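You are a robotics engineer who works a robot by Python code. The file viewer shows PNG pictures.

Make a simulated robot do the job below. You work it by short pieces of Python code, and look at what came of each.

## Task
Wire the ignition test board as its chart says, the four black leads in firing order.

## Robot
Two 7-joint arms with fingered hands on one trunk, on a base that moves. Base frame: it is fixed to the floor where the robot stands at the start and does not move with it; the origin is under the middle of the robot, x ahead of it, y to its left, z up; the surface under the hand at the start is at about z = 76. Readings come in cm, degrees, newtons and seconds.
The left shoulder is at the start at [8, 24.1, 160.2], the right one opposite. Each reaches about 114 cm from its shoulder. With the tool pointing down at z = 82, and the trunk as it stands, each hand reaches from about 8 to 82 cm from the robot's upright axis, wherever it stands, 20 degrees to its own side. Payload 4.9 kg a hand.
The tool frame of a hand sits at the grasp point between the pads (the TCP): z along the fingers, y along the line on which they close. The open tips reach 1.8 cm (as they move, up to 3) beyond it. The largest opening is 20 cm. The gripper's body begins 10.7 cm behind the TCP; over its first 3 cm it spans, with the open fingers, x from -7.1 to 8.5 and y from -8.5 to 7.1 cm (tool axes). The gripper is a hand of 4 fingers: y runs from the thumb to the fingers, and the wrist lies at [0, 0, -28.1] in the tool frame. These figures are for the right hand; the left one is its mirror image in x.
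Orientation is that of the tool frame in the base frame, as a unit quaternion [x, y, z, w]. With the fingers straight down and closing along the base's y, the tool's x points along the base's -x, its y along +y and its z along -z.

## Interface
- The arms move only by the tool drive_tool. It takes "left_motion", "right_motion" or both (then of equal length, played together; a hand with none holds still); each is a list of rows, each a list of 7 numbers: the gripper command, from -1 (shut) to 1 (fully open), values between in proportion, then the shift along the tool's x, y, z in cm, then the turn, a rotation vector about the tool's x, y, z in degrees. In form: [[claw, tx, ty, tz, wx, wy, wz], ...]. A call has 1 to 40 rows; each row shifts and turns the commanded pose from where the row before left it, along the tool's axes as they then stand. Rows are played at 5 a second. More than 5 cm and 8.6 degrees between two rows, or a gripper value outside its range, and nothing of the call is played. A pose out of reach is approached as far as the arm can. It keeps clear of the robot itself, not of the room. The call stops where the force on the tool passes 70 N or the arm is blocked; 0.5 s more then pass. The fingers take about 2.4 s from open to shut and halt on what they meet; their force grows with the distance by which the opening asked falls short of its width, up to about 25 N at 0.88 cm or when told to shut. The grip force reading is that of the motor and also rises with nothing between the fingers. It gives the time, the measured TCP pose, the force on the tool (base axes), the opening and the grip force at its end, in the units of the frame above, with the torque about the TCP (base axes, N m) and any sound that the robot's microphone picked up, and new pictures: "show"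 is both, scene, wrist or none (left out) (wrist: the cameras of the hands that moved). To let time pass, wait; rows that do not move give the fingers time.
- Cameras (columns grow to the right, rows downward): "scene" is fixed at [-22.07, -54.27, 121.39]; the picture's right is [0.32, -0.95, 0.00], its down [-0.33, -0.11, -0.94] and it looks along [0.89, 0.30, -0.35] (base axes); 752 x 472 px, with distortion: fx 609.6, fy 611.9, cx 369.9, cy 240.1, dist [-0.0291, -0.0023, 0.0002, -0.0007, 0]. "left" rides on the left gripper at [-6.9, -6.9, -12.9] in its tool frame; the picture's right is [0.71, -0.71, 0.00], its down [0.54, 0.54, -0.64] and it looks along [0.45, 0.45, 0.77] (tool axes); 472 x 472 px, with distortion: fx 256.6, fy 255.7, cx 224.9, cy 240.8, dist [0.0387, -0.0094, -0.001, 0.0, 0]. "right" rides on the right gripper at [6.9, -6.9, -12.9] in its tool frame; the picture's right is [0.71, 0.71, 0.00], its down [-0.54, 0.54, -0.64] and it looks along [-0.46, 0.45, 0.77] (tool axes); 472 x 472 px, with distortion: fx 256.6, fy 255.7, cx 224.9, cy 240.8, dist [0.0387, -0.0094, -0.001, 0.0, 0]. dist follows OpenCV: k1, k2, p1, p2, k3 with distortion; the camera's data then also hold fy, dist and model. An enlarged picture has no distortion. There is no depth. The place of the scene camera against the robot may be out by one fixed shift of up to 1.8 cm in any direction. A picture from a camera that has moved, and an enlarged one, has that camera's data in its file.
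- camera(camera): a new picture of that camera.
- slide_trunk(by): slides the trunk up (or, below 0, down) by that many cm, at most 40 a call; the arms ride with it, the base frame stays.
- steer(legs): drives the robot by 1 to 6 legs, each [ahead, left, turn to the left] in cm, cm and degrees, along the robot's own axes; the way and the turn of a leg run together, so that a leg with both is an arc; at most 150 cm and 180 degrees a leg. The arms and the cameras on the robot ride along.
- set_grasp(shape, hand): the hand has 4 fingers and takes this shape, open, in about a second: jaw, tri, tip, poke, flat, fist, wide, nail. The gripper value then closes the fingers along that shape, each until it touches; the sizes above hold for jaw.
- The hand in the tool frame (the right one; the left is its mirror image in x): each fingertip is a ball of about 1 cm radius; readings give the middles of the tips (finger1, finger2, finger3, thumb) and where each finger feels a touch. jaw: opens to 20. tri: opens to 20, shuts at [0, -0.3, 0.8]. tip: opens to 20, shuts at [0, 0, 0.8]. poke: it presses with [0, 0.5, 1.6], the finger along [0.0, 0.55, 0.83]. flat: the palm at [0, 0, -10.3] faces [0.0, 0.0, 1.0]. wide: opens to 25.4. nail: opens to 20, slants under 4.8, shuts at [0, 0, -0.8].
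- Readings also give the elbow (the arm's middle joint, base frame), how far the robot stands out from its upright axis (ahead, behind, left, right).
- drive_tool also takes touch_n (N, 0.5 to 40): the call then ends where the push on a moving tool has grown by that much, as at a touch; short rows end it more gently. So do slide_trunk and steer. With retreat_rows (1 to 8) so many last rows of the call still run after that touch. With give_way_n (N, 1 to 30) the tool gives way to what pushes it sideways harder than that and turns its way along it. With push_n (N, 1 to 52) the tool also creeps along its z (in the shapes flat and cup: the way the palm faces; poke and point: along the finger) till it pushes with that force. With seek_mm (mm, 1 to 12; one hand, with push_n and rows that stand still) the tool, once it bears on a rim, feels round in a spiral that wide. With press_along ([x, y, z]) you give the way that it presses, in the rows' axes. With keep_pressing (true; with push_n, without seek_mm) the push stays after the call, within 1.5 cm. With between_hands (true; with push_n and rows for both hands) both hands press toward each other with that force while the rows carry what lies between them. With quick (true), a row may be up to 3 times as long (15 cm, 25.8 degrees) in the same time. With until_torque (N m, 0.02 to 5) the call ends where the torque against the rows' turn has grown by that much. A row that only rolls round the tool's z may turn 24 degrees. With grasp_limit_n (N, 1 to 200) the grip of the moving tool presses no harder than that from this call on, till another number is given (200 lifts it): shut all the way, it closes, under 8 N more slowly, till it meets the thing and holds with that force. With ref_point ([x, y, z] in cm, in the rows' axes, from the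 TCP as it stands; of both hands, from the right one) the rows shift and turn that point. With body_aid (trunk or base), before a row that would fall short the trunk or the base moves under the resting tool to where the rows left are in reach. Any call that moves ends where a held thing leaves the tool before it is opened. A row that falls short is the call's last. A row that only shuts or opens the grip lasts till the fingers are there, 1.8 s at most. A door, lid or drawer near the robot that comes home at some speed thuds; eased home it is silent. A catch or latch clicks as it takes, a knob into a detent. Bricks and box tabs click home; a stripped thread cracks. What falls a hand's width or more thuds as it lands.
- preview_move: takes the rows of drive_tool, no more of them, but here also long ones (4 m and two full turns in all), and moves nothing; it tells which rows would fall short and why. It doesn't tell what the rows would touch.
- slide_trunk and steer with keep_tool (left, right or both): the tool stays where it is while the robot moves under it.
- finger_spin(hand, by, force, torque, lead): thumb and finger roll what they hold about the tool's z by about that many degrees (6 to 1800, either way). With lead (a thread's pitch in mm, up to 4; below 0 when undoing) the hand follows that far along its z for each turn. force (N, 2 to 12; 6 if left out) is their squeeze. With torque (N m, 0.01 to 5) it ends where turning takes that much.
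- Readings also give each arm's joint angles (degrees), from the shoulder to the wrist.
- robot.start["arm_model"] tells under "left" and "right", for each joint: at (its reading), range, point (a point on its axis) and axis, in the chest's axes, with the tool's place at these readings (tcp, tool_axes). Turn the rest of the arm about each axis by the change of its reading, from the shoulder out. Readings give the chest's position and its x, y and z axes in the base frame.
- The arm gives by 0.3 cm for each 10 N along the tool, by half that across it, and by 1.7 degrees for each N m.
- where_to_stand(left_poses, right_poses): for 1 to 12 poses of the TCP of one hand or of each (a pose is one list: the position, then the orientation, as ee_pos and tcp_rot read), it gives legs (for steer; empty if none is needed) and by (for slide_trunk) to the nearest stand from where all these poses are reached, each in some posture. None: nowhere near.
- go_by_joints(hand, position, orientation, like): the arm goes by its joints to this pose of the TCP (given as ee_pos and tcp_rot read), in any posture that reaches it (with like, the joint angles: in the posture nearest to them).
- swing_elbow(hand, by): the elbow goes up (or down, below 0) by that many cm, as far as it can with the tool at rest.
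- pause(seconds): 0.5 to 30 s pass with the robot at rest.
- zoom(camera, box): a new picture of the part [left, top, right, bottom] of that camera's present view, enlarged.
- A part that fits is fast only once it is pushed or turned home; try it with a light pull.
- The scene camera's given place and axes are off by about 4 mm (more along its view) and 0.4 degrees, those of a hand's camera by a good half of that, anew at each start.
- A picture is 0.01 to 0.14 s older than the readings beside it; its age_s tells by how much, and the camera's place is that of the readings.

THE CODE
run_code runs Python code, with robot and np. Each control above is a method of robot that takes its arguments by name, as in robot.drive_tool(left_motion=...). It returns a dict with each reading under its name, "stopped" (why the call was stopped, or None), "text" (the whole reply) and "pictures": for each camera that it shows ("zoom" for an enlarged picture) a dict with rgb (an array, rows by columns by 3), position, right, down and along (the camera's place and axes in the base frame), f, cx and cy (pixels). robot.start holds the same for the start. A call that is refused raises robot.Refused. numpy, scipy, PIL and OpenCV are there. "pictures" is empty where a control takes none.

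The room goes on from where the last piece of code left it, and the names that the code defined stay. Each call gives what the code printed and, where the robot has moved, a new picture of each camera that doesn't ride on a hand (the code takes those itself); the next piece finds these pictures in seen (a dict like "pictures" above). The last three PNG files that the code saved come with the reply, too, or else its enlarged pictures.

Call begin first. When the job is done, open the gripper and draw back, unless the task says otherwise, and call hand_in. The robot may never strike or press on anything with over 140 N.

Request:
begin()

```text
The code runs in /workdir/runs/start0.
time: 0.0
left_ee_pos: [71.64, 20.8, 107.98]
left_tcp_rot: [0.001, 1.0, 0.001, -0.001]
left_wrist_force: [-0.2, -0.2, -1.0]
left_moment: [-0.03, 0.02, -0.01]
left_grip_width: 19.95
left_grip_force: 0.0
left_shape: jaw
left_fingertips: [[-11.0, 0.04, 0.77], [0.02, 10.99, 0.8], [11.01, -0.03, 0.83], [-0.04, -10.99, 0.8]]
left_joint angles: [-5.4, 27.0, 3.5, 88.4, -1.8, -115.2, 91.5]
left_elbow: [31.76, 22.15, 122.0]
right_ee_pos: [68.81, -35.79, 113.88]
right_tcp_rot: [0.001, 1.0, 0.001, -0.001]
right_wrist_force: [-1.3, 0.4, 1.0]
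right_moment: [0.0, 0.02, -0.01]
right_grip_width: 20.0
right_grip_force: 0.0
right_shape: jaw
right_fingertips: [[10.82, 0.01, 0.8], [0.04, 10.87, 0.86], [-10.93, 0.07, 0.81], [0.02, -10.96, 0.82]]
right_joint angles: [48.8, 39.8, -55.7, 95.7, 35.9, -115.6, -72.9]
right_elbow: [30.59, -44.55, 127.51]
trunk travel left (down, up): [-62.0, 22.0]
robot x, y, heading: [0.18, -0.07, -0.1]
stands out: [83.6, 30.0, 32.9, 53.3]
chest position: [0.79, -0.1, 160.25]
chest axes: [[1.0, 0.0, -0.0046], [0.0, 1.0, 0.001], [0.0046, -0.001, 1.0]]
at 0 s; pictures: scene
```

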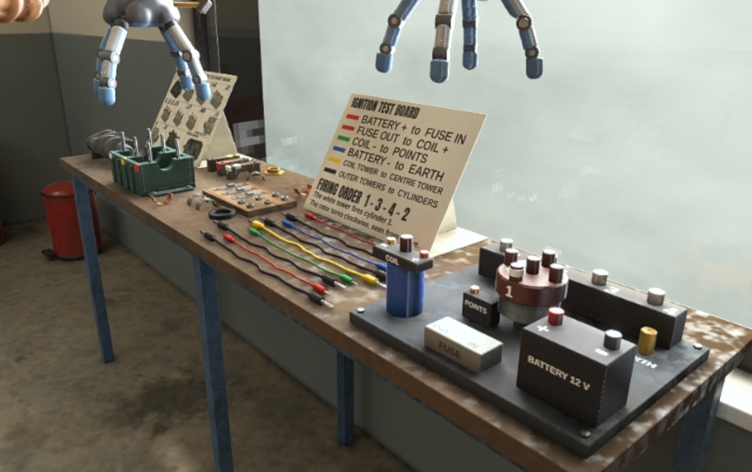

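```python
import numpy as np, cv2, json
from PIL import Image
print(robot.start.keys())
print(robot.start['arm_model'])
def save(p,name):
    Image.fromarray(p['rgb']).save(name)
r=robot.zoom(camera='scene',box=[290,80,500,260]); save(r['pictures']['zoom'],'a.png')
r=robot.camera(camera='left'); save(r['pictures']['left'],'b.png'); print({k:v for k,v in r['pictures']['left'].items() if k!='rgb'})
r=robot.camera(camera='right'); save(r['pictures']['right'],'c.png')
```

```text
dict_keys(['stopped', 'text', 'time', 'left_ee_pos', 'left_tcp_rot', 'left_wrist_force', 'left_moment', 'left_grip_width', 'left_grip_force', 'left_shape', 'left_fingertips', 'left_joint angles', 'left_elbow', 'right_ee_pos', 'right_tcp_rot', 'right_wrist_force', 'right_moment', 'right_grip_width', 'right_grip_force', 'right_shape', 'right_fingertips', 'right_joint angles', 'right_elbow', 'trunk travel left (down, up)', 'robot x, y, heading', 'stands out', 'chest position', 'chest axes', 'pictures', 'arm_model'])
{'left': {'at': [-5.39, 27.04, 3.48, 88.42, -1.76, -115.2, 91.53], 'range': [[-107.0, 107.0], [-66.0, 124.0], [-147.0, 147.0], [2.0, 147.0], [-164.0, 164.0], [-115.0, 115.0], [-172.0, 172.0]], 'point': [[7.21, 24.27, 11.06], [7.26, 24.26, 0.02], [13.39, 23.67, -11.9], [31.36, 22.21, -37.82], [45.05, 21.72, -35.82], [70.34, 21.06, -23.66], [70.4, 21.05, -30.66]], 'axis': [[-0.0046, 0.001, 1.0], [-0.0939, -0.9956, 0.0006], [-0.4567, 0.0436, 0.8885], [-0.04, -0.9988, 0.0285], [-0.901, 0.0238, -0.4332], [-0.0267, -0.9996, 0.0008], [-0.0082, 0.001, 1.0]], 'slides': [False, False, False, False, False, False, False], 'tcp': [70.57, 21.03, -51.73], 'tool_axes': [[-1.0, 0.0, -0.0082], [0.0, 1.0, -0.001], [0.0082, -0.001, -1.0]]}, 'right': {'at': [48.81, 39.82, -55.7, 95.7, 35.91, -115.61, -72.9], 'range':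 [[-107.0, 107.0], [-66.0, 124.0], [-147.0, 147.0], [2.0, 147.0], [-164.0, 164.0], [-115.0, 115.0], [-172.0, 172.0]], 'point': [[7.21, -23.92, 11.1], [7.26, -23.93, 0.07], [12.96, -30.41, -10.2], [30.02, -44.61, -32.65], [43.48, -43.01, -29.86], [67.58, -35.55, -17.53], [67.64, -35.56, -24.53]], 'axis': [[0.0046, -0.001, -1.0], [-0.7526, -0.6585, -0.0028], [0.4252, -0.4827, -0.7656], [-0.0088, -0.8481, 0.5298], [0.8583, 0.2654, 0.4391], [0.2938, -0.9559, 0.0035], [0.0083, -0.0011, -1.0]], 'slides': [False, False, False, False, False, False, False], 'tcp': [67.81, -35.59, -45.6], 'tool_axes': [[-1.0, 0.0002, -0.0083], [0.0002, 1.0, -0.0011], [0.0083, -0.0011, -1.0]]}}
{'position': array([ 78.47,  13.96, 120.72]), 'right': array([-0.7065, -0.7077,  0.0011]), 'down': array([-0.5408,  0.5408,  0.6443]), 'along': array([-0.4565,  0.4545, -0.7649]), 'f': 256.6, 'cx': 224.9, 'cy': 240.8, 'fy': 255.7, 'dist': array([ 0.0387, -0.0094, -0.001 ,  0.    ,  0.    ]), 'model': 'radial', 'age_s': 0.048}
at 0 s; pictures: a.png, b.png, c.png
```

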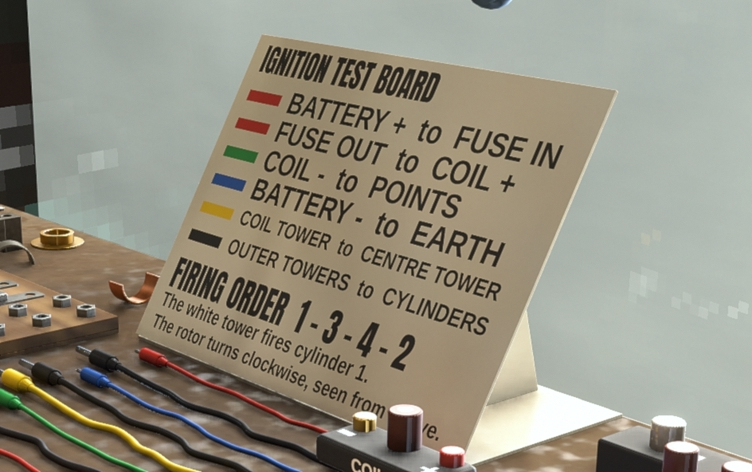

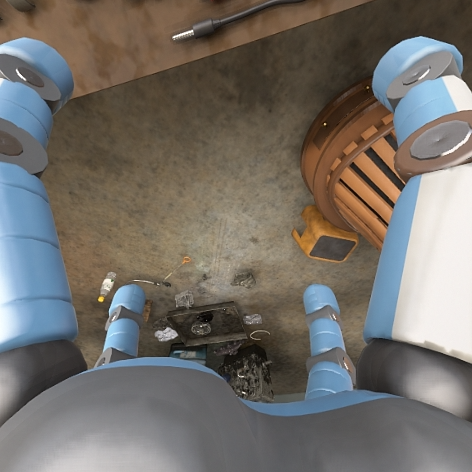

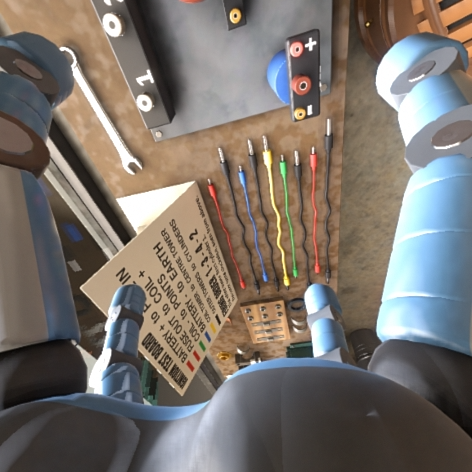

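```python
r=robot.zoom(camera='scene',box=[340,200,740,460]); save(r['pictures']['zoom'],'a.png')
r=robot.zoom(camera='scene',box=[190,190,410,330]); save(r['pictures']['zoom'],'b.png')
r=robot.zoom(camera='right',box=[180,100,370,300]); save(r['pictures']['zoom'],'c.png'); print({k:v for k,v in r['pictures']['zoom'].items() if k!='rgb'}, r['pictures']['zoom']['rgb'].shape)
print(robot.start['text'])
```

```text
{'position': array([ 62.08, -42.68, 126.87]), 'right': array([-0.7073,  0.7069,  0.0032]), 'down': array([0.5432, 0.5405, 0.6425]), 'along': array([ 0.4525,  0.4561, -0.7663]), 'f': 609.3, 'cx': 118.9, 'cy': 331.1, 'age_s': 0.054} (472, 472, 3)
time: 0.0
left_ee_pos: [71.64, 20.8, 107.98]
left_tcp_rot: [0.001, 1.0, 0.001, -0.001]
left_wrist_force: [-0.2, -0.2, -1.0]
left_moment: [-0.03, 0.02, -0.01]
left_grip_width: 19.95
left_grip_force: 0.0
left_shape: jaw
left_fingertips: [[-11.0, 0.04, 0.77], [0.02, 10.99, 0.8], [11.01, -0.03, 0.83], [-0.04, -10.99, 0.8]]
left_joint angles: [-5.4, 27.0, 3.5, 88.4, -1.8, -115.2, 91.5]
left_elbow: [31.76, 22.15, 122.0]
right_ee_pos: [68.81, -35.79, 113.88]
right_tcp_rot: [0.001, 1.0, 0.001, -0.001]
right_wrist_force: [-1.3, 0.4, 1.0]
right_moment: [0.0, 0.02, -0.01]
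right_grip_width: 20.0
right_grip_force: 0.0
right_shape: jaw
right_fingertips: [[10.82, 0.01, 0.8], [0.04, 10.87, 0.86], [-10.93, 0.07, 0.81], [0.02, -10.96, 0.82]]
right_joint angles: [48.8, 39.8, -55.7, 95.7, 35.9, -115.6, -72.9]
right_elbow: [30.59, -44.55, 127.51]
trunk travel left (down, up): [-62.0, 22.0]
robot x, y, heading: [0.18, -0.07, -0.1]
stands out: [83.6, 30.0, 32.9, 53.3]
chest position: [0.79, -0.1, 160.25]
chest axes: [[1.0, 0.0, -0.0046], [0.0, 1.0, 0.001], [0.0046, -0.001, 1.0]]
at 0 s; pictures: a.png, b.png, c.png
```

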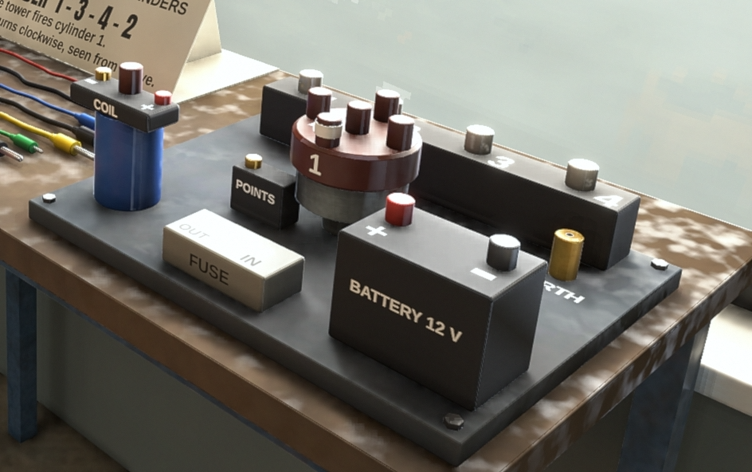

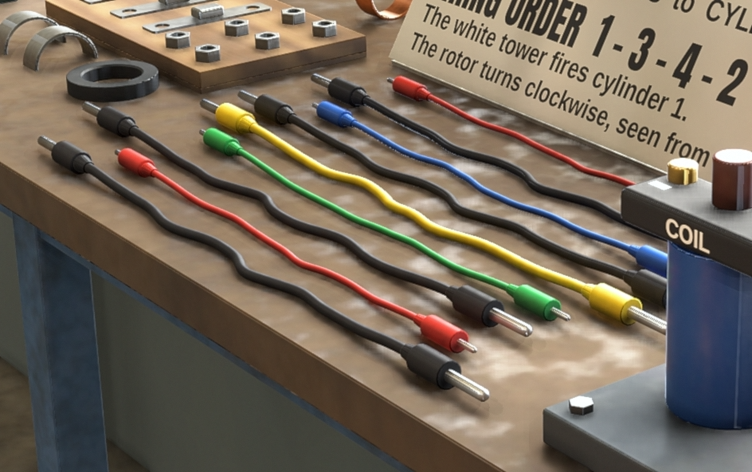

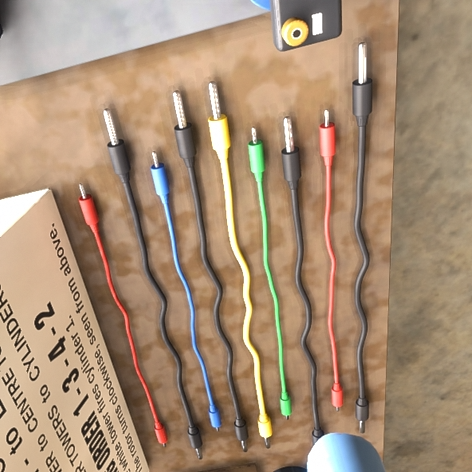

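```python
import time
lib = r'''
import numpy as np, cv2
from PIL import Image, ImageDraw
from scipy.spatial.transform import Rotation as Rot
np.set_printoptions(precision=2, suppress=True, linewidth=160)
def save(p,name,scale=1):
    im=Image.fromarray(p['rgb'] if isinstance(p,dict) else p)
    if scale!=1: im=im.resize((int(im.width*scale),int(im.height*scale)),Image.LANCZOS)
    im.save(name)
def Kd(p):
    K=np.array([[p['f'],0,p['cx']],[0,p.get('fy',p['f']),p['cy']],[0,0,1.]])
    d=np.array(p.get('dist',np.zeros(5)),float)
    return K,d
def Rc(p):
    M=np.array([p['right'],p['down'],p['along']],float).T
    u,s,vt=np.linalg.svd(M); return u@vt
def ray(p,uv):
    K,d=Kd(p)
    n=cv2.undistortPoints(np.array([[uv]],float),K,d)[0,0]
    v=Rc(p)@np.array([n[0],n[1],1.]); return np.array(p['position'],float),v/np.linalg.norm(v)
def onz(p,uv,z):
    o,v=ray(p,uv); return o+v*(z-o[2])/v[2]
def proj(p,X):
    X=np.atleast_2d(np.array(X,float)); K,d=Kd(p)
    c=(X-np.array(p['position']))@Rc(p)
    uv,_=cv2.projectPoints(c,np.zeros(3),np.zeros(3),K,d)
    uv=uv[:,0]
    return uv[0] if len(uv)==1 else uv
def tri(obs):
    A=np.zeros((3,3));b=np.zeros(3);rs=[]
    for p,uv in obs:
        o,v=ray(p,uv);M=np.eye(3)-np.outer(v,v);A+=M;b+=M@o;rs.append((o,M))
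    X=np.linalg.solve(A,b)
    return X,np.array([np.linalg.norm(M@(X-o)) for o,M in rs])
def unit(v):
    v=np.array(v,float); return v/np.linalg.norm(v)
'''
open('lib.py','w').write(lib); exec(lib)
S0=robot.camera(camera='scene')['pictures']['scene']
R0=robot.camera(camera='right')['pictures']['right']
for n,a,b in [('coil tower',(406,237),(302,85)),('coil-',(391,239),(300,114)),('coil+',(424,252),(296,48)),('points',(474,288),(236,16)),('cyl1',(506,241),(144,102)),('blk tip',(332,306),(329,119)),('blk far',(201,231),(329,282)),('boardcorner',(350,312),(348,100))]:
    print(n,*tri([(S0,a),(R0,b)]))
for sh in ['tip','nail','tri']:
    r=robot.set_grasp(shape=sh,hand='right'); print(sh,r['right_fingertips'],r['right_grip_width'])
r=robot.set_grasp(shape='tip',hand='right')
r=robot.drive_tool(right_motion=[[-0.8,0,0,0,0,0,0]]*3,show='both'); print(r['text'])
save(r['pictures']['right'],'a.png')
r=robot.zoom(camera='scene',box=[340,0,580,150]); save(r['pictures']['zoom'],'b.png')
```

```text
coil tower [ 59.52 -32.07  90.37] [0.22 0.22]
coil- [ 61.5  -29.11  89.04] [0.29 0.29]
coil+ [ 57.84 -35.27  89.01] [0.2 0.2]
points [ 60.7  -42.25  83.07] [0.33 0.33]
cyl1 [ 76.45 -44.93  85.18] [0.28 0.28]
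blk tip [ 58.2  -20.59  77.88] [0.19 0.19]
blk far [80.74 18.02 78.31] [0. 0.]
boardcorner [ 54.99 -23.42  79.64] [1.71 1.71]
tip [[14.39, -0.02, -1.16], [0.04, 10.87, 0.86], [-14.38, 0.0, -1.11], [0.02, -10.96, 0.82]] 20.0
nail [[14.58, -0.08, -1.25], [0.04, 10.87, 0.86], [-14.66, 0.02, -1.29], [0.02, -10.96, 0.82]] 19.92
tri [[11.12, -0.02, 0.77], [0.04, 10.87, 0.86], [-11.02, 0.03, 0.77], [0.02, -10.96, 0.82]] 19.92
time: 8.5
left_ee_pos: [71.64, 20.75, 108.01]
left_tcp_rot: [0.001, 1.0, 0.001, -0.001]
left_wrist_force: [-0.1, -0.7, 0.7]
left_mean force: [0.07, 0.03, -0.11]
left_moment: [0.02, 0.02, -0.01]
left_grip_width: 19.95
left_grip_force: 0.0
left_shape: jaw
left_fingertips: [[-11.0, 0.04, 0.77], [0.02, 10.99, 0.8], [11.01, -0.03, 0.83], [-0.04, -10.99, 0.8]]
left_joint angles: [-5.4, 27.1, 3.5, 88.4, -1.8, -115.3, 91.6]
left_elbow: [32.15, 22.05, 122.29]
right_ee_pos: [68.67, -35.59, 114.1]
right_tcp_rot: [0.001, 1.0, 0.001, 0.0]
right_wrist_force: [0.0, -0.7, -0.4]
right_mean force: [0.02, -0.07, -0.08]
right_moment: [0.0, 0.03, -0.04]
right_grip_width: 2.06
right_grip_force: 0.0
right_shape: tip
right_fingertips: [[14.67, -0.06, -1.37], [-0.05, 1.95, 0.76], [-14.61, -0.06, -1.31], [-0.08, -2.02, 0.77]]
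right_joint angles: [48.9, 39.7, -55.7, 96.2, 36.0, -115.9, -72.7]
right_elbow: [30.28, -44.7, 127.23]
right joints allow a turn about the tool's z of: [240.0, -120.0]
trunk travel left (down, up): [-62.0, 22.0]
robot x, y, heading: [0.18, -0.07, -0.1]
stands out: [84.6, 30.0, 32.8, 53.2]
chest position: [0.79, -0.1, 160.25]
chest axes: [[1.0, 0.0, -0.0046], [0.0, 1.0, 0.001], [0.0046, -0.001, 1.0]]
at 9 s; pictures: scene, a.png, b.png
```

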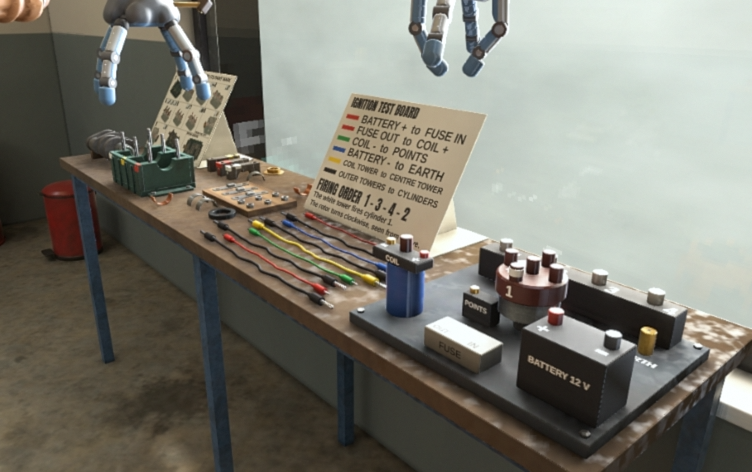

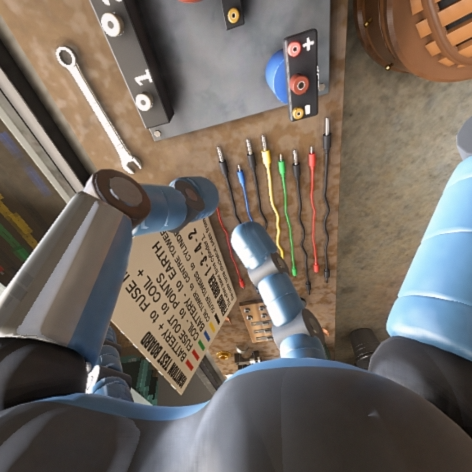

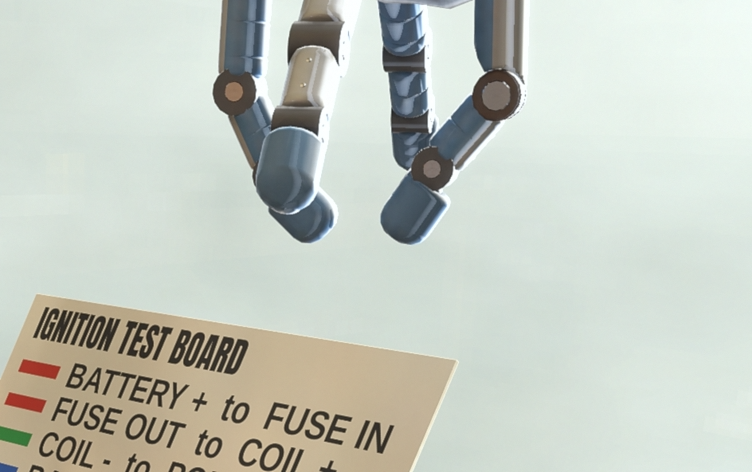

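```python
lib2 = r'''
ST={}
GRIP={'left':1.0,'right':1.0}
def upd(r):
    for k,v in r.items():
        if k not in('pictures','text'): ST[k]=v
    return r
def pose(h):
    return np.array(ST[h+'_ee_pos'],float), Rot.from_quat(ST[h+'_tcp_rot']).as_matrix()
def gv(w): return float(np.clip(w/10-1,-1,1))
def rows_to(p0,R0,p1,R1,g,n):
    rv=Rot.from_matrix(R0.T@R1).as_rotvec(); rows=[]; R=R0.copy(); d=(p1-p0)/n
    for i in range(n):
        rows.append([g]+list(R.T@d)+list(np.degrees(rv/n))); R=R@Rot.from_rotvec(rv/n).as_matrix()
    return [[float(x) for x in r] for r in rows]
def nsteps(p0,R0,p1,R1,step,ang):
    a=np.degrees(np.linalg.norm(Rot.from_matrix(R0.T@R1).as_rotvec()))
    return int(max(1,np.ceil(np.linalg.norm(p1-p0)/step),np.ceil(a/ang)))
def brief(h):
    p,R=pose(h)
    return f"{h} p={p} F={ST[h+'_wrist_force']} w={ST[h+'_grip_width']} gf={ST[h+'_grip_force']} q={ST[h+'_joint angles']}"
def move2(tg,step=3.0,ang=6.0,hold=0,verbose=True,**kw):
    # tg: {hand:(p,R)}
    n=1;P={}
    for h,(p1,R1) in tg.items():
        p0,R0=pose(h); p1=p0 if p1 is None else np.array(p1,float); R1=R0 if R1 is None else R1
        P[h]=(p0,R0,p1,R1); n=max(n,nsteps(p0,R0,p1,R1,step,ang))
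    rows={h:rows_to(*P[h],GRIP[h],n)+[[GRIP[h],0,0,0,0,0,0]]*hold for h in P}
    N=n+hold
    for i in range(0,N,40):
        r=upd(robot.drive_tool(**{h+'_motion':rows[h][i:i+40] for h in rows},**kw))
        if r['stopped']:
            print('STOPPED',r['stopped']);break
    for h in P:
        p,R=pose(h); e=np.linalg.norm(p-P[h][2]); a=np.degrees(np.linalg.norm(Rot.from_matrix(R.T@P[h][3]).as_rotvec()))
        if verbose or e>0.5 or a>2: print(brief(h),f'err={e:.2f}cm {a:.1f}deg')
    return r
def move(h,p=None,R=None,**kw): return move2({h:(p,R)},**kw)
def grip(h,w,n=1,**kw):
    GRIP[h]=gv(w)
    r=upd(robot.drive_tool(**{h+'_motion':[[GRIP[h],0,0,0,0,0,0]]*n},**kw))
    return r
def shape(h,s):
    GRIP[h]=1.0
    return upd(robot.set_grasp(shape=s,hand=h))
def cam(c): return robot.camera(camera=c)['pictures'][c]
def zoom(c,box): return robot.zoom(camera=c,box=[int(round(b)) for b in box])['pictures']['zoom']
def zoomat(c,X,half,p=None):
    p=p or cam(c); u,v=proj(p,X); H,W=p['rgb'].shape[:2]
    hx=half*W/H; hy=half
    u=np.clip(u,hx,W-hx); v=np.clip(v,hy,H-hy)
    return zoom(c,[u-hx,v-hy,u+hx,v+hy])
def montage(ims,name,cols=None):
    ims=[i['rgb'] if isinstance(i,dict) else np.array(i) for i in ims]
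    cols=cols or len(ims); H=max(i.shape[0] for i in ims); W=max(i.shape[1] for i in ims)
    rws=(len(ims)+cols-1)//cols
    M=np.zeros((H*rws,W*cols,3),np.uint8)
    for k,i in enumerate(ims): M[(k//cols)*H:(k//cols)*H+i.shape[0],(k%cols)*W:(k%cols)*W+i.shape[1]]=i
    Image.fromarray(M).save(name)
def Rz(d): return Rot.from_euler('z',d,degrees=True).as_matrix()
def Raxis(a,d): return Rot.from_rotvec(unit(a)*np.radians(d)).as_matrix()
RD=np.diag([-1.,1,-1])
def quat(R): return [float(x) for x in Rot.from_matrix(R).as_quat()]
def preview(h,p1,R1):
    p0,R0=pose(h); n=nsteps(p0,R0,np.array(p1,float),R1,10,20)
    return robot.preview_move(**{h+'_motion':rows_to(p0,R0,np.array(p1,float),R1,GRIP[h],n)})
'''
open('lib2.py','w').write(lib2); exec(lib2)
ims=[]
for sh,w in [('tri',2),('tri',0),('jaw',2.5),('jaw',0),('nail',1.5),('tip',0)]:
    shape('right',sh); r=grip('right',w,n=3)
    print(sh,w,r['right_fingertips'],r['right_grip_width'],r['right_grip_force'],[ (k,r[k]) for k in r if 'touch' in k])
    ims.append(cam('right')); ims.append(zoom('scene',[390,0,530,100]))
montage(ims[0::2],'a.png',3); montage(ims[1::2],'b.png',2)
```

```text
tri 2 [[1.97, -0.06, 0.82], [-0.04, 1.94, 0.74], [-1.93, -0.07, 0.84], [0.01, -1.99, 0.71]] 2.1 0.0 []
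tri 0 [[1.13, 0.08, 0.88], [0.09, 0.93, 0.92], [-1.11, 0.15, 0.88], [0.05, -0.72, 0.79]] 0.0 25.0 []
jaw 2.5 [[2.23, -0.01, 0.83], [0.05, 2.18, 0.79], [-2.18, 0.03, 0.76], [0.0, -2.19, 0.73]] 2.66 0.0 []
jaw 0 [[1.08, 0.1, 0.86], [-0.08, 0.83, 0.97], [-1.05, 0.04, 0.9], [-0.08, -0.72, 0.8]] 0.01 25.2 []
nail 1.5 [[14.6, -0.09, -1.31], [0.04, 1.64, -0.8], [-14.51, -0.01, -1.26], [-0.01, -1.69, -0.77]] 1.43 0.1 []
tip 0 [[14.6, -0.09, -1.31], [0.02, 2.88, 0.87], [-14.51, -0.01, -1.26], [-0.05, -2.91, 0.91]] 3.66 0.1 []
at 42 s; pictures: scene, a.png, b.png
```

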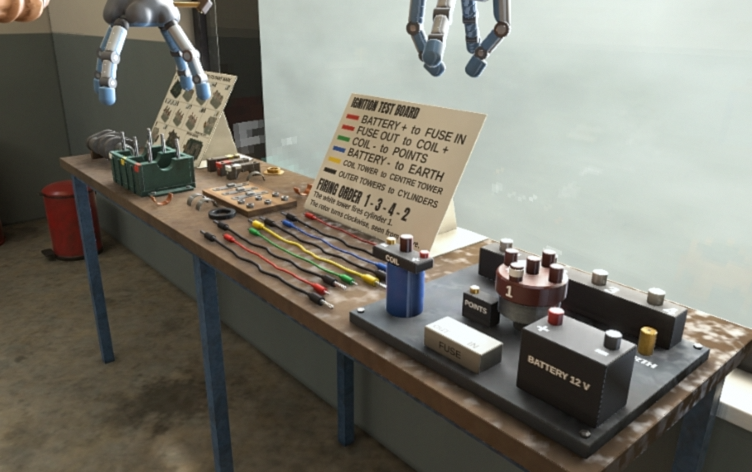

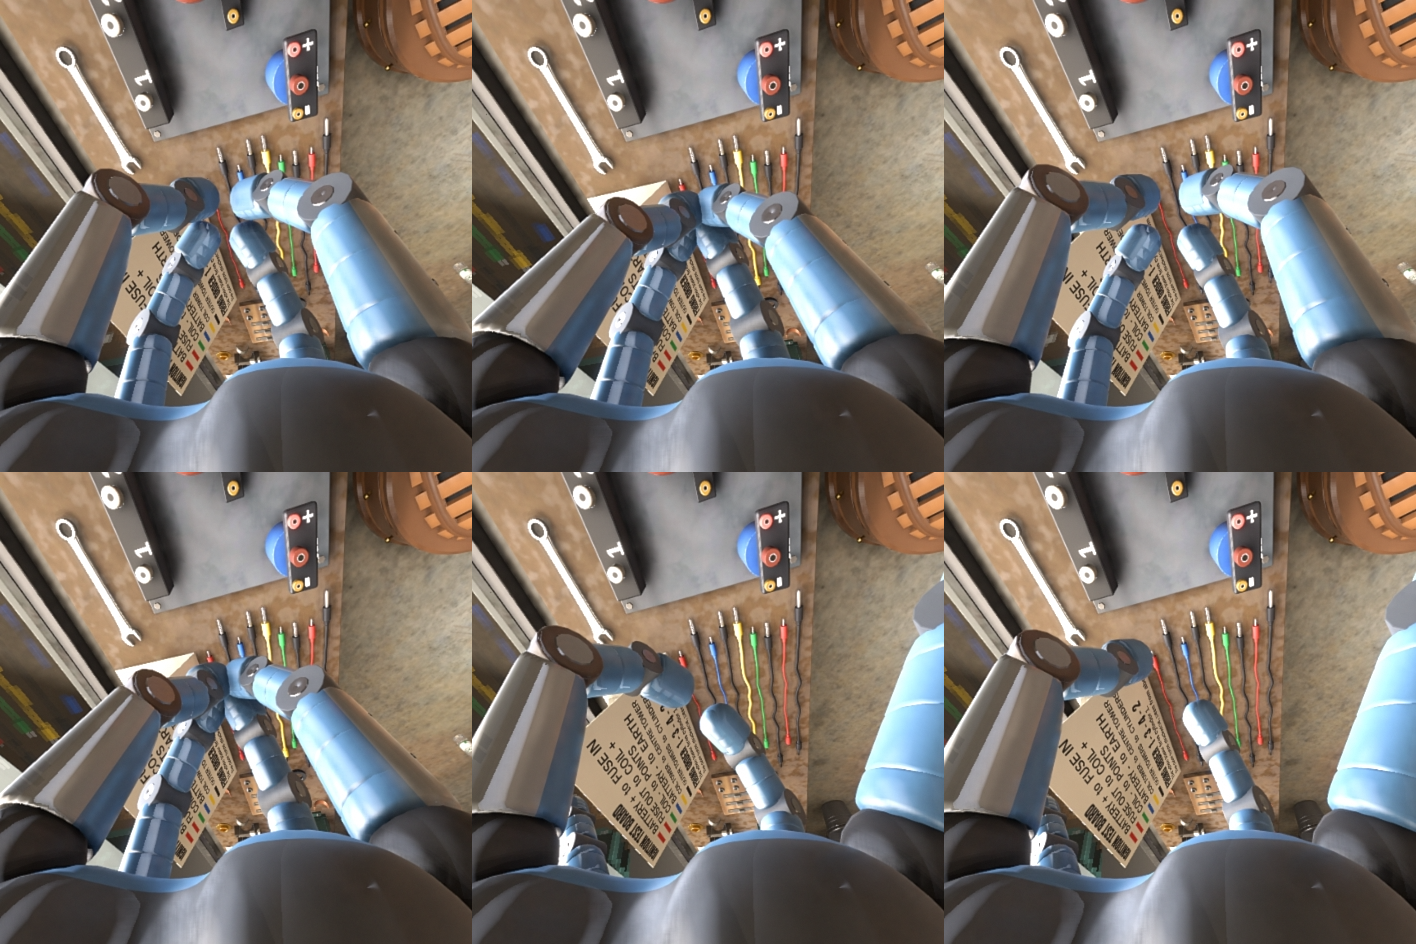

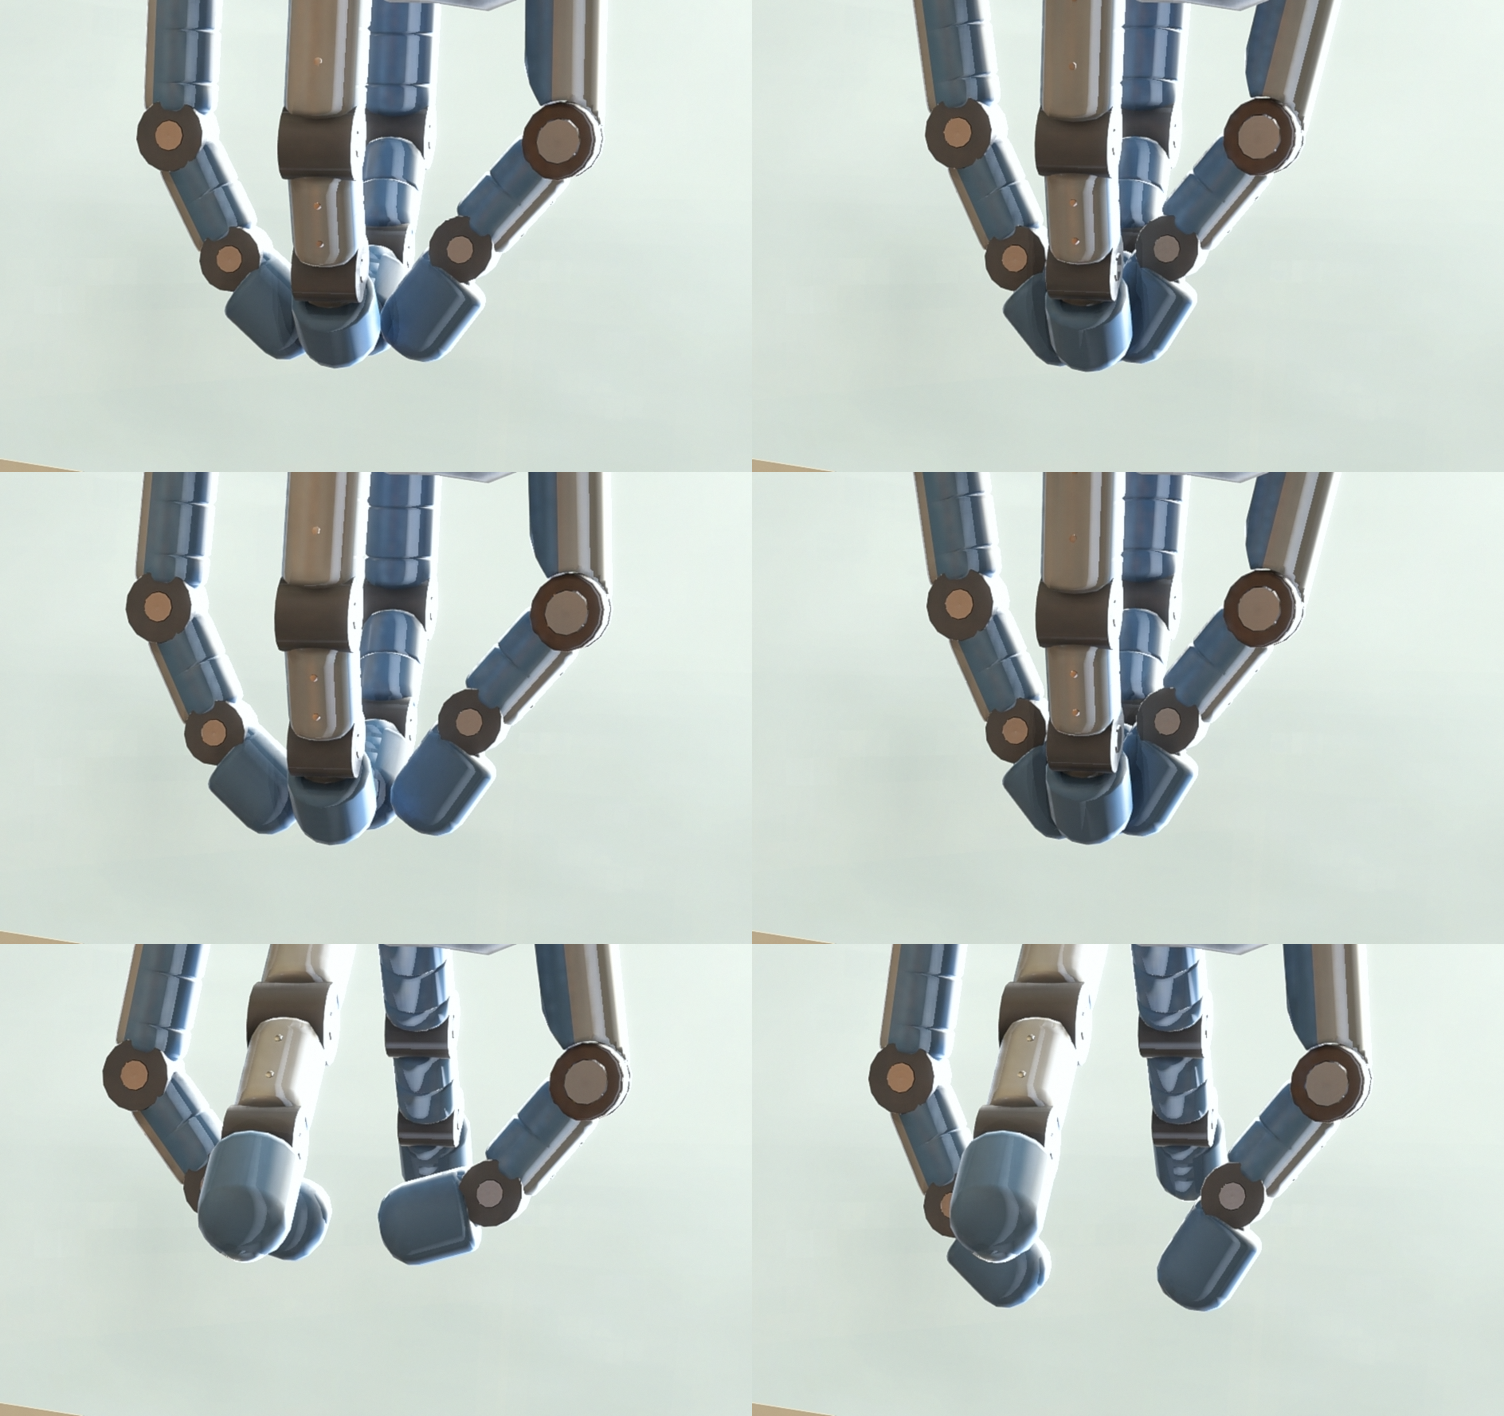

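```python
shape('right','jaw')
for n,a,b in [('chart top right',(487,114),(80,290)),('chart top left',(352,94),(184,394)),('chart bot left',(305,210),(240,301))]:
    print(n,*tri([(S0,a),(R0,b)]))
for uv in [(60,158),(200,245),(300,310),(560,470),(751,333),(500,240),(640,470)]:
    print(uv,onz(S0,uv,77.2))
for uv in [(350,20),(335,290)]:
    print(uv,onz(R0,uv,77.2))
print(ST['robot x, y, heading'],ST['stands out'])
save(zoom('scene',[0,0,376,236]),'a.png')
```

```text
chart top right [ 97.21 -37.18 103.02] [0.57 0.57]
chart top left [114.96  -3.23 103.56] [0.36 0.36]
chart bot left [104.73   5.86  77.63] [1.04 1.04]
(60, 158) [129.58 103.8   77.2 ]
(200, 245) [76.07 15.32 77.2 ]
(300, 310) [ 56.4  -16.02  77.2 ]
(560, 470) [ 31.98 -56.78  77.2 ]
(751, 333) [ 70.79 -82.66  77.2 ]
(500, 240) [ 98.49 -41.95  77.2 ]
(640, 470) [ 34.55 -64.72  77.2 ]
(350, 20) [ 49.21 -29.8   77.2 ]
(335, 290) [81.82 23.89 77.2 ]
[0.18, -0.07, -0.1] [83.6, 30.0, 32.8, 53.2]
at 44 s; pictures: scene, a.png
```

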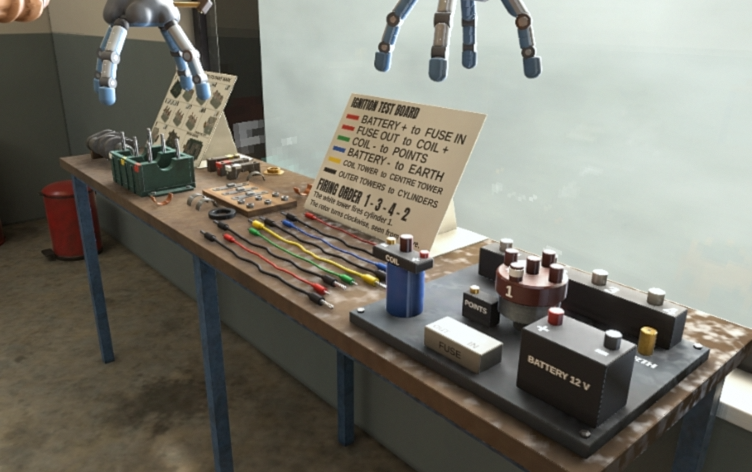

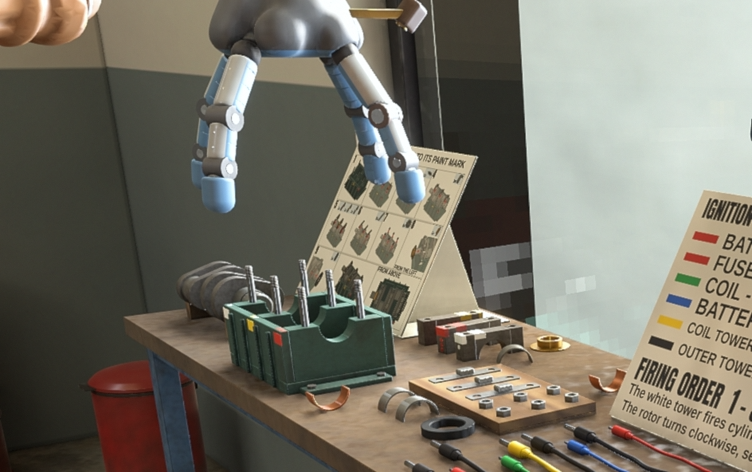

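```python
move2({'left':([55,28,116],RD),'right':([55,-28,116],RD)})
r=upd(robot.steer(legs=[[0,0,-31.2],[16,8,0]])); print(r['text'])
```

```text
left p=[ 54.63  28.22 115.96] F=[-0.9, -1.4, 1.0] w=19.95 gf=0.1 q=[-57.4, 45.4, 85.2, 122.0, -51.2, -114.9, 36.3] err=0.43cm 0.1deg
right p=[ 54.88 -28.15 115.85] F=[-0.2, 0.4, 0.7] w=19.96 gf=0.1 q=[67.0, 44.5, -84.2, 121.6, 50.6, -115.6, -47.1] err=0.24cm 0.2deg
time: 51.3
left_ee_pos: [79.44, -5.4, 115.85]
left_tcp_rot: [0.265, 0.964, -0.001, -0.001]
left_wrist_force: [0.8, -0.9, 0.4]
left_moment: [-0.03, 0.0, -0.01]
left_grip_width: 19.95
left_grip_force: 0.1
left_shape: jaw
left_fingertips: [[-11.0, 0.04, 0.77], [0.02, 10.99, 0.8], [11.01, -0.03, 0.83], [-0.04, -10.99, 0.8]]
left_joint angles: [-57.4, 45.4, 85.1, 121.9, -51.3, -114.9, 36.4]
left_elbow: [42.55, -17.01, 129.14]
right_ee_pos: [50.76, -53.65, 115.86]
right_tcp_rot: [0.266, 0.964, 0.001, -0.001]
right_wrist_force: [-0.6, 0.8, -0.9]
right_moment: [-0.01, -0.01, 0.03]
right_grip_width: 19.96
right_grip_force: 0.1
right_shape: jaw
right_fingertips: [[10.98, -0.02, 0.82], [-0.05, 11.0, 0.81], [-10.96, -0.04, 0.84], [0.0, -11.03, 0.82]]
right_joint angles: [67.0, 44.5, -84.3, 121.7, 50.6, -115.7, -47.1]
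right_elbow: [12.29, -57.91, 128.76]
trunk travel left (down, up): [-62.0, 22.0]
robot x, y, heading: [18.19, -1.66, -30.5]
stands out: [67.0, 30.0, 40.3, 60.8]
chest position: [18.49, -2.11, 160.16]
chest axes: [[0.8591, -0.5118, -0.0045], [0.5118, 0.8591, 0.0011], [0.0033, -0.0032, 1.0]]
at 51 s; pictures: scene
```

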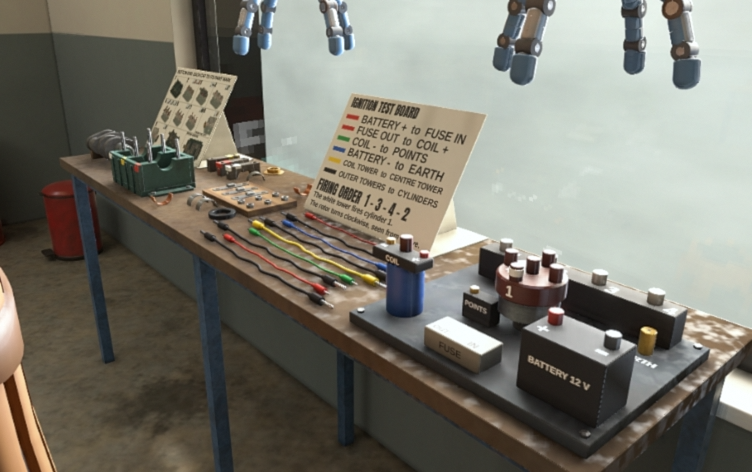

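```python
lib3 = r'''
TB=Rz(-31.2)
def toT(p):
    q=dict(p)
    for k in('position','right','down','along'): q[k]=TB.T@np.array(p[k],float)
    return q
def pose(h):
    return TB.T@np.array(ST[h+'_ee_pos'],float), TB.T@Rot.from_quat(ST[h+'_tcp_rot']).as_matrix()
def force(h,mean=False):
    return TB.T@np.array(ST[h+('_mean force' if mean else '_wrist_force')],float)
def brief(h):
    p,R=pose(h)
    return f"{h} p={p} F={force(h)} w={ST[h+'_grip_width']} gf={ST[h+'_grip_force']} q={ST[h+'_joint angles']}"
def cam(c): return toT(robot.camera(camera=c)['pictures'][c])
def zoom(c,box): return toT(robot.zoom(camera=c,box=[int(round(b)) for b in box])['pictures']['zoom'])
def gj(h,p,R,like=None):
    kw={} if like is None else {'like':[float(x) for x in like]}
    r=upd(robot.go_by_joints(hand=h,position=[float(x) for x in TB@np.array(p,float)],orientation=quat(TB@R),**kw))
    print(brief(h),r['stopped']); return r
CAMP={'right':np.array([6.9,-6.9,-12.9]),'left':np.array([-6.9,-6.9,-12.9])}
def _o(M):
    u,s,vt=np.linalg.svd(np.array(M,float).T); return u@vt
CAMR={'right':_o([[.707,.707,0],[-.542,.541,-.643],[-.456,.454,.766]]),'left':_o([[.707,-.707,0],[.541,.541,-.644],[.455,.455,.765]])}
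def look(h,C,X,up,off=15):
    C=np.array(C,float); a=unit(np.array(X,float)-C); up=np.array(up,float); d=-unit(up-a*(up@a)); rt=np.cross(d,a)
    M=np.array([rt,d,a]).T@Raxis([1,0,0],-off)
    R=M@CAMR[h].T
    return C-R@CAMP[h],R
'''
open('lib3.py','w').write(lib3); exec(lib3)
S0=toT(S0); R0=toT(R0)
r=upd(robot.slide_trunk(by=12)); print(brief('right'),brief('left'))
p,R=look('right',[70,-16,128],[74,-14,80],[-0.7,-0.7,0]); print(p,R)
move('right',p,R)
V1=cam('right'); save(V1,'a.png',2); print(proj(V1,[74,-14,80]))
save(cam('left'),'b.png',2)
```

```text
right p=[ 71.22 -19.73 127.68] F=[-0.93 -0.21 -0.2 ] w=19.96 gf=0.1 q=[67.0, 44.5, -84.3, 121.6, 50.7, -115.6, -47.1] left p=[ 70.7   36.44 127.85] F=[-0.29 -0.29  1.3 ] w=19.95 gf=0.0 q=[-57.4, 45.6, 85.3, 121.9, -51.4, -114.8, 36.2]
[ 73.68 -12.95 112.55] [[-0.97 -0.03 -0.22]
 [ 0.03  0.96 -0.26]
 [ 0.22 -0.26 -0.94]]
right p=[ 73.7  -12.66 112.69] F=[-0.93  0.37  0.7 ] w=19.96 gf=0.0 q=[41.4, 58.7, -102.9, 93.4, 60.2, -100.8, -31.1] err=0.32cm 0.4deg
[223.93 171.46]
at 56 s; pictures: scene, a.png, b.png
```

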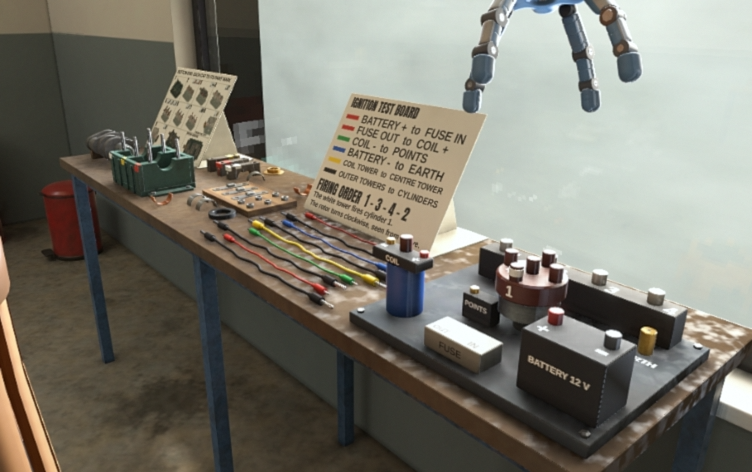

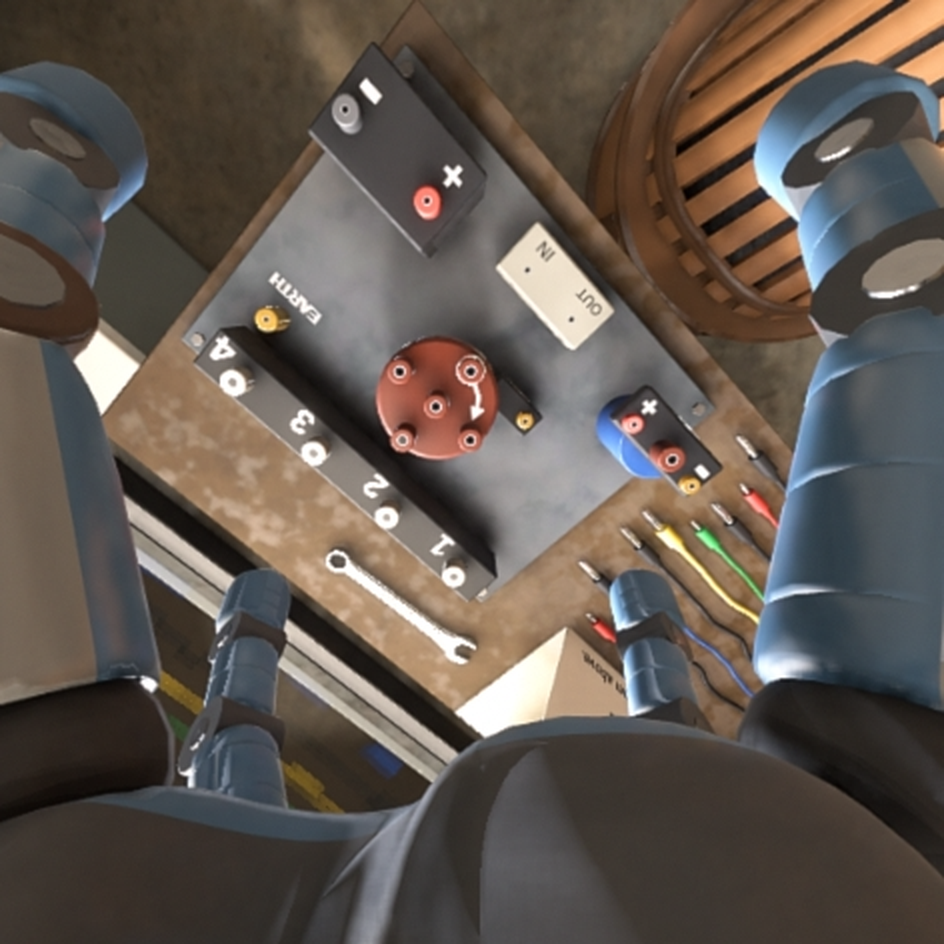

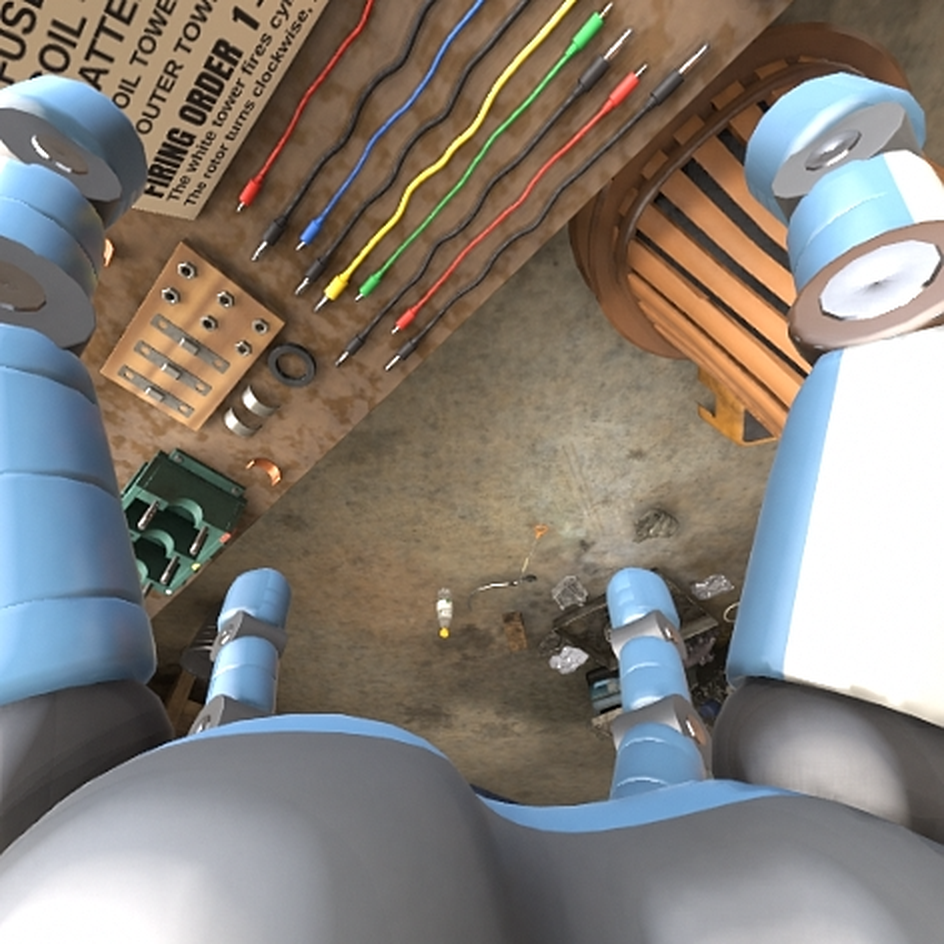

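```python
v1={'bat-':(345,109),'bat+':(427,201),'fin':(527,270),'fout':(571,319),'earth':(265,319),'c4':(231,381),'c3':(313,453),'c2':(386,517),'c1':(453,576),'tw':(471,371),'tR':(400,371),'tB':(402,440),'tL':(470,440),'tC':(436,406),'pts':(524,421),'coil+':(632,424),'coilT':(672,459),'coil-':(689,485)}
s0={'bat-':(613,333),'bat+':(556,311),'earth':(649,329),'c4':(657,291),'c3':(600,272),'c1':(506,241),'tw':(516,264),'tR':(557,266),'tB':(549,252),'tL':(512,251),'tC':(534,258),'pts':(474,288),'coil+':(424,252),'coilT':(406,237),'coil-':(391,239)}
SK={}
for k in v1:
    uv=(v1[k][0]/2-.25,v1[k][1]/2-.25)
    if k in s0:
        X,e=tri([(V1,uv),(S0,s0[k])]); SK[k]=onz(V1,uv,X[2]); print(k,X,e)
    else: SK[k]=onz(V1,uv,85.2 if k=='c2' else 81.3); print(k,SK[k])
VIEWS=[]
def survey(h='right'):
    p=cam(h); P=pose(h); zs=[]
    # zoom tiles round the sockets
    for grp in [['bat-','bat+'],['fin','fout'],['earth','c4','c3'],['c2','c1'],['tw','tR','tB','tL','tC','pts'],['coil+','coilT','coil-']]:
        uv=proj(p,[SK[k] for k in grp]); c=(uv.min(0)+uv.max(0))/2; half=max(40,(uv.max(0)-uv.min(0)).max()/2+14)
        if (c<0).any() or (c>472).any(): continue
        c=np.clip(c,half,472-half)
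        zs.append((grp,zoom(h,[c[0]-half,c[1]-half,c[0]+half,c[1]+half])))
    VIEWS.append(dict(h=h,pose=P,full=p,z=zs)); return zs
zs=survey(); montage([z for g,z in zs],'a.png',3)
```

```text
bat- [ 67.91 -29.62  88.17] [0.29 0.29]
bat+ [ 67.88 -22.24  88.06] [0.31 0.31]
fin [ 65.05 -13.6   81.3 ]
fout [64.98 -8.04 81.3 ]
earth [ 83.89 -26.86  81.8 ] [0.29 0.29]
c4 [ 88.86 -24.98  85.18] [0.27 0.27]
c3 [ 88.82 -16.18  85.18] [0.32 0.32]
c2 [88.51 -7.28 85.2 ]
c1 [88.54  1.07 85.3 ] [0.28 0.28]
tw [ 73.58 -11.96  89.31] [0.27 0.27]
tR [ 77.44 -15.76  89.16] [0.37 0.37]
tB [ 81.24 -11.94  89.08] [0.33 0.33]
tL [77.41 -8.24 89.14] [0.37 0.37]
tC [ 77.4  -12.02  89.21] [0.39 0.39]
pts [73.8  -4.84 83.15] [0.22 0.22]
coil+ [67.61 -0.35 89.12] [0.19 0.19]
coilT [67.31  3.22 90.52] [0.26 0.26]
coil- [67.53  6.64 89.16] [0.19 0.19]
at 56 s; pictures: a.png
```

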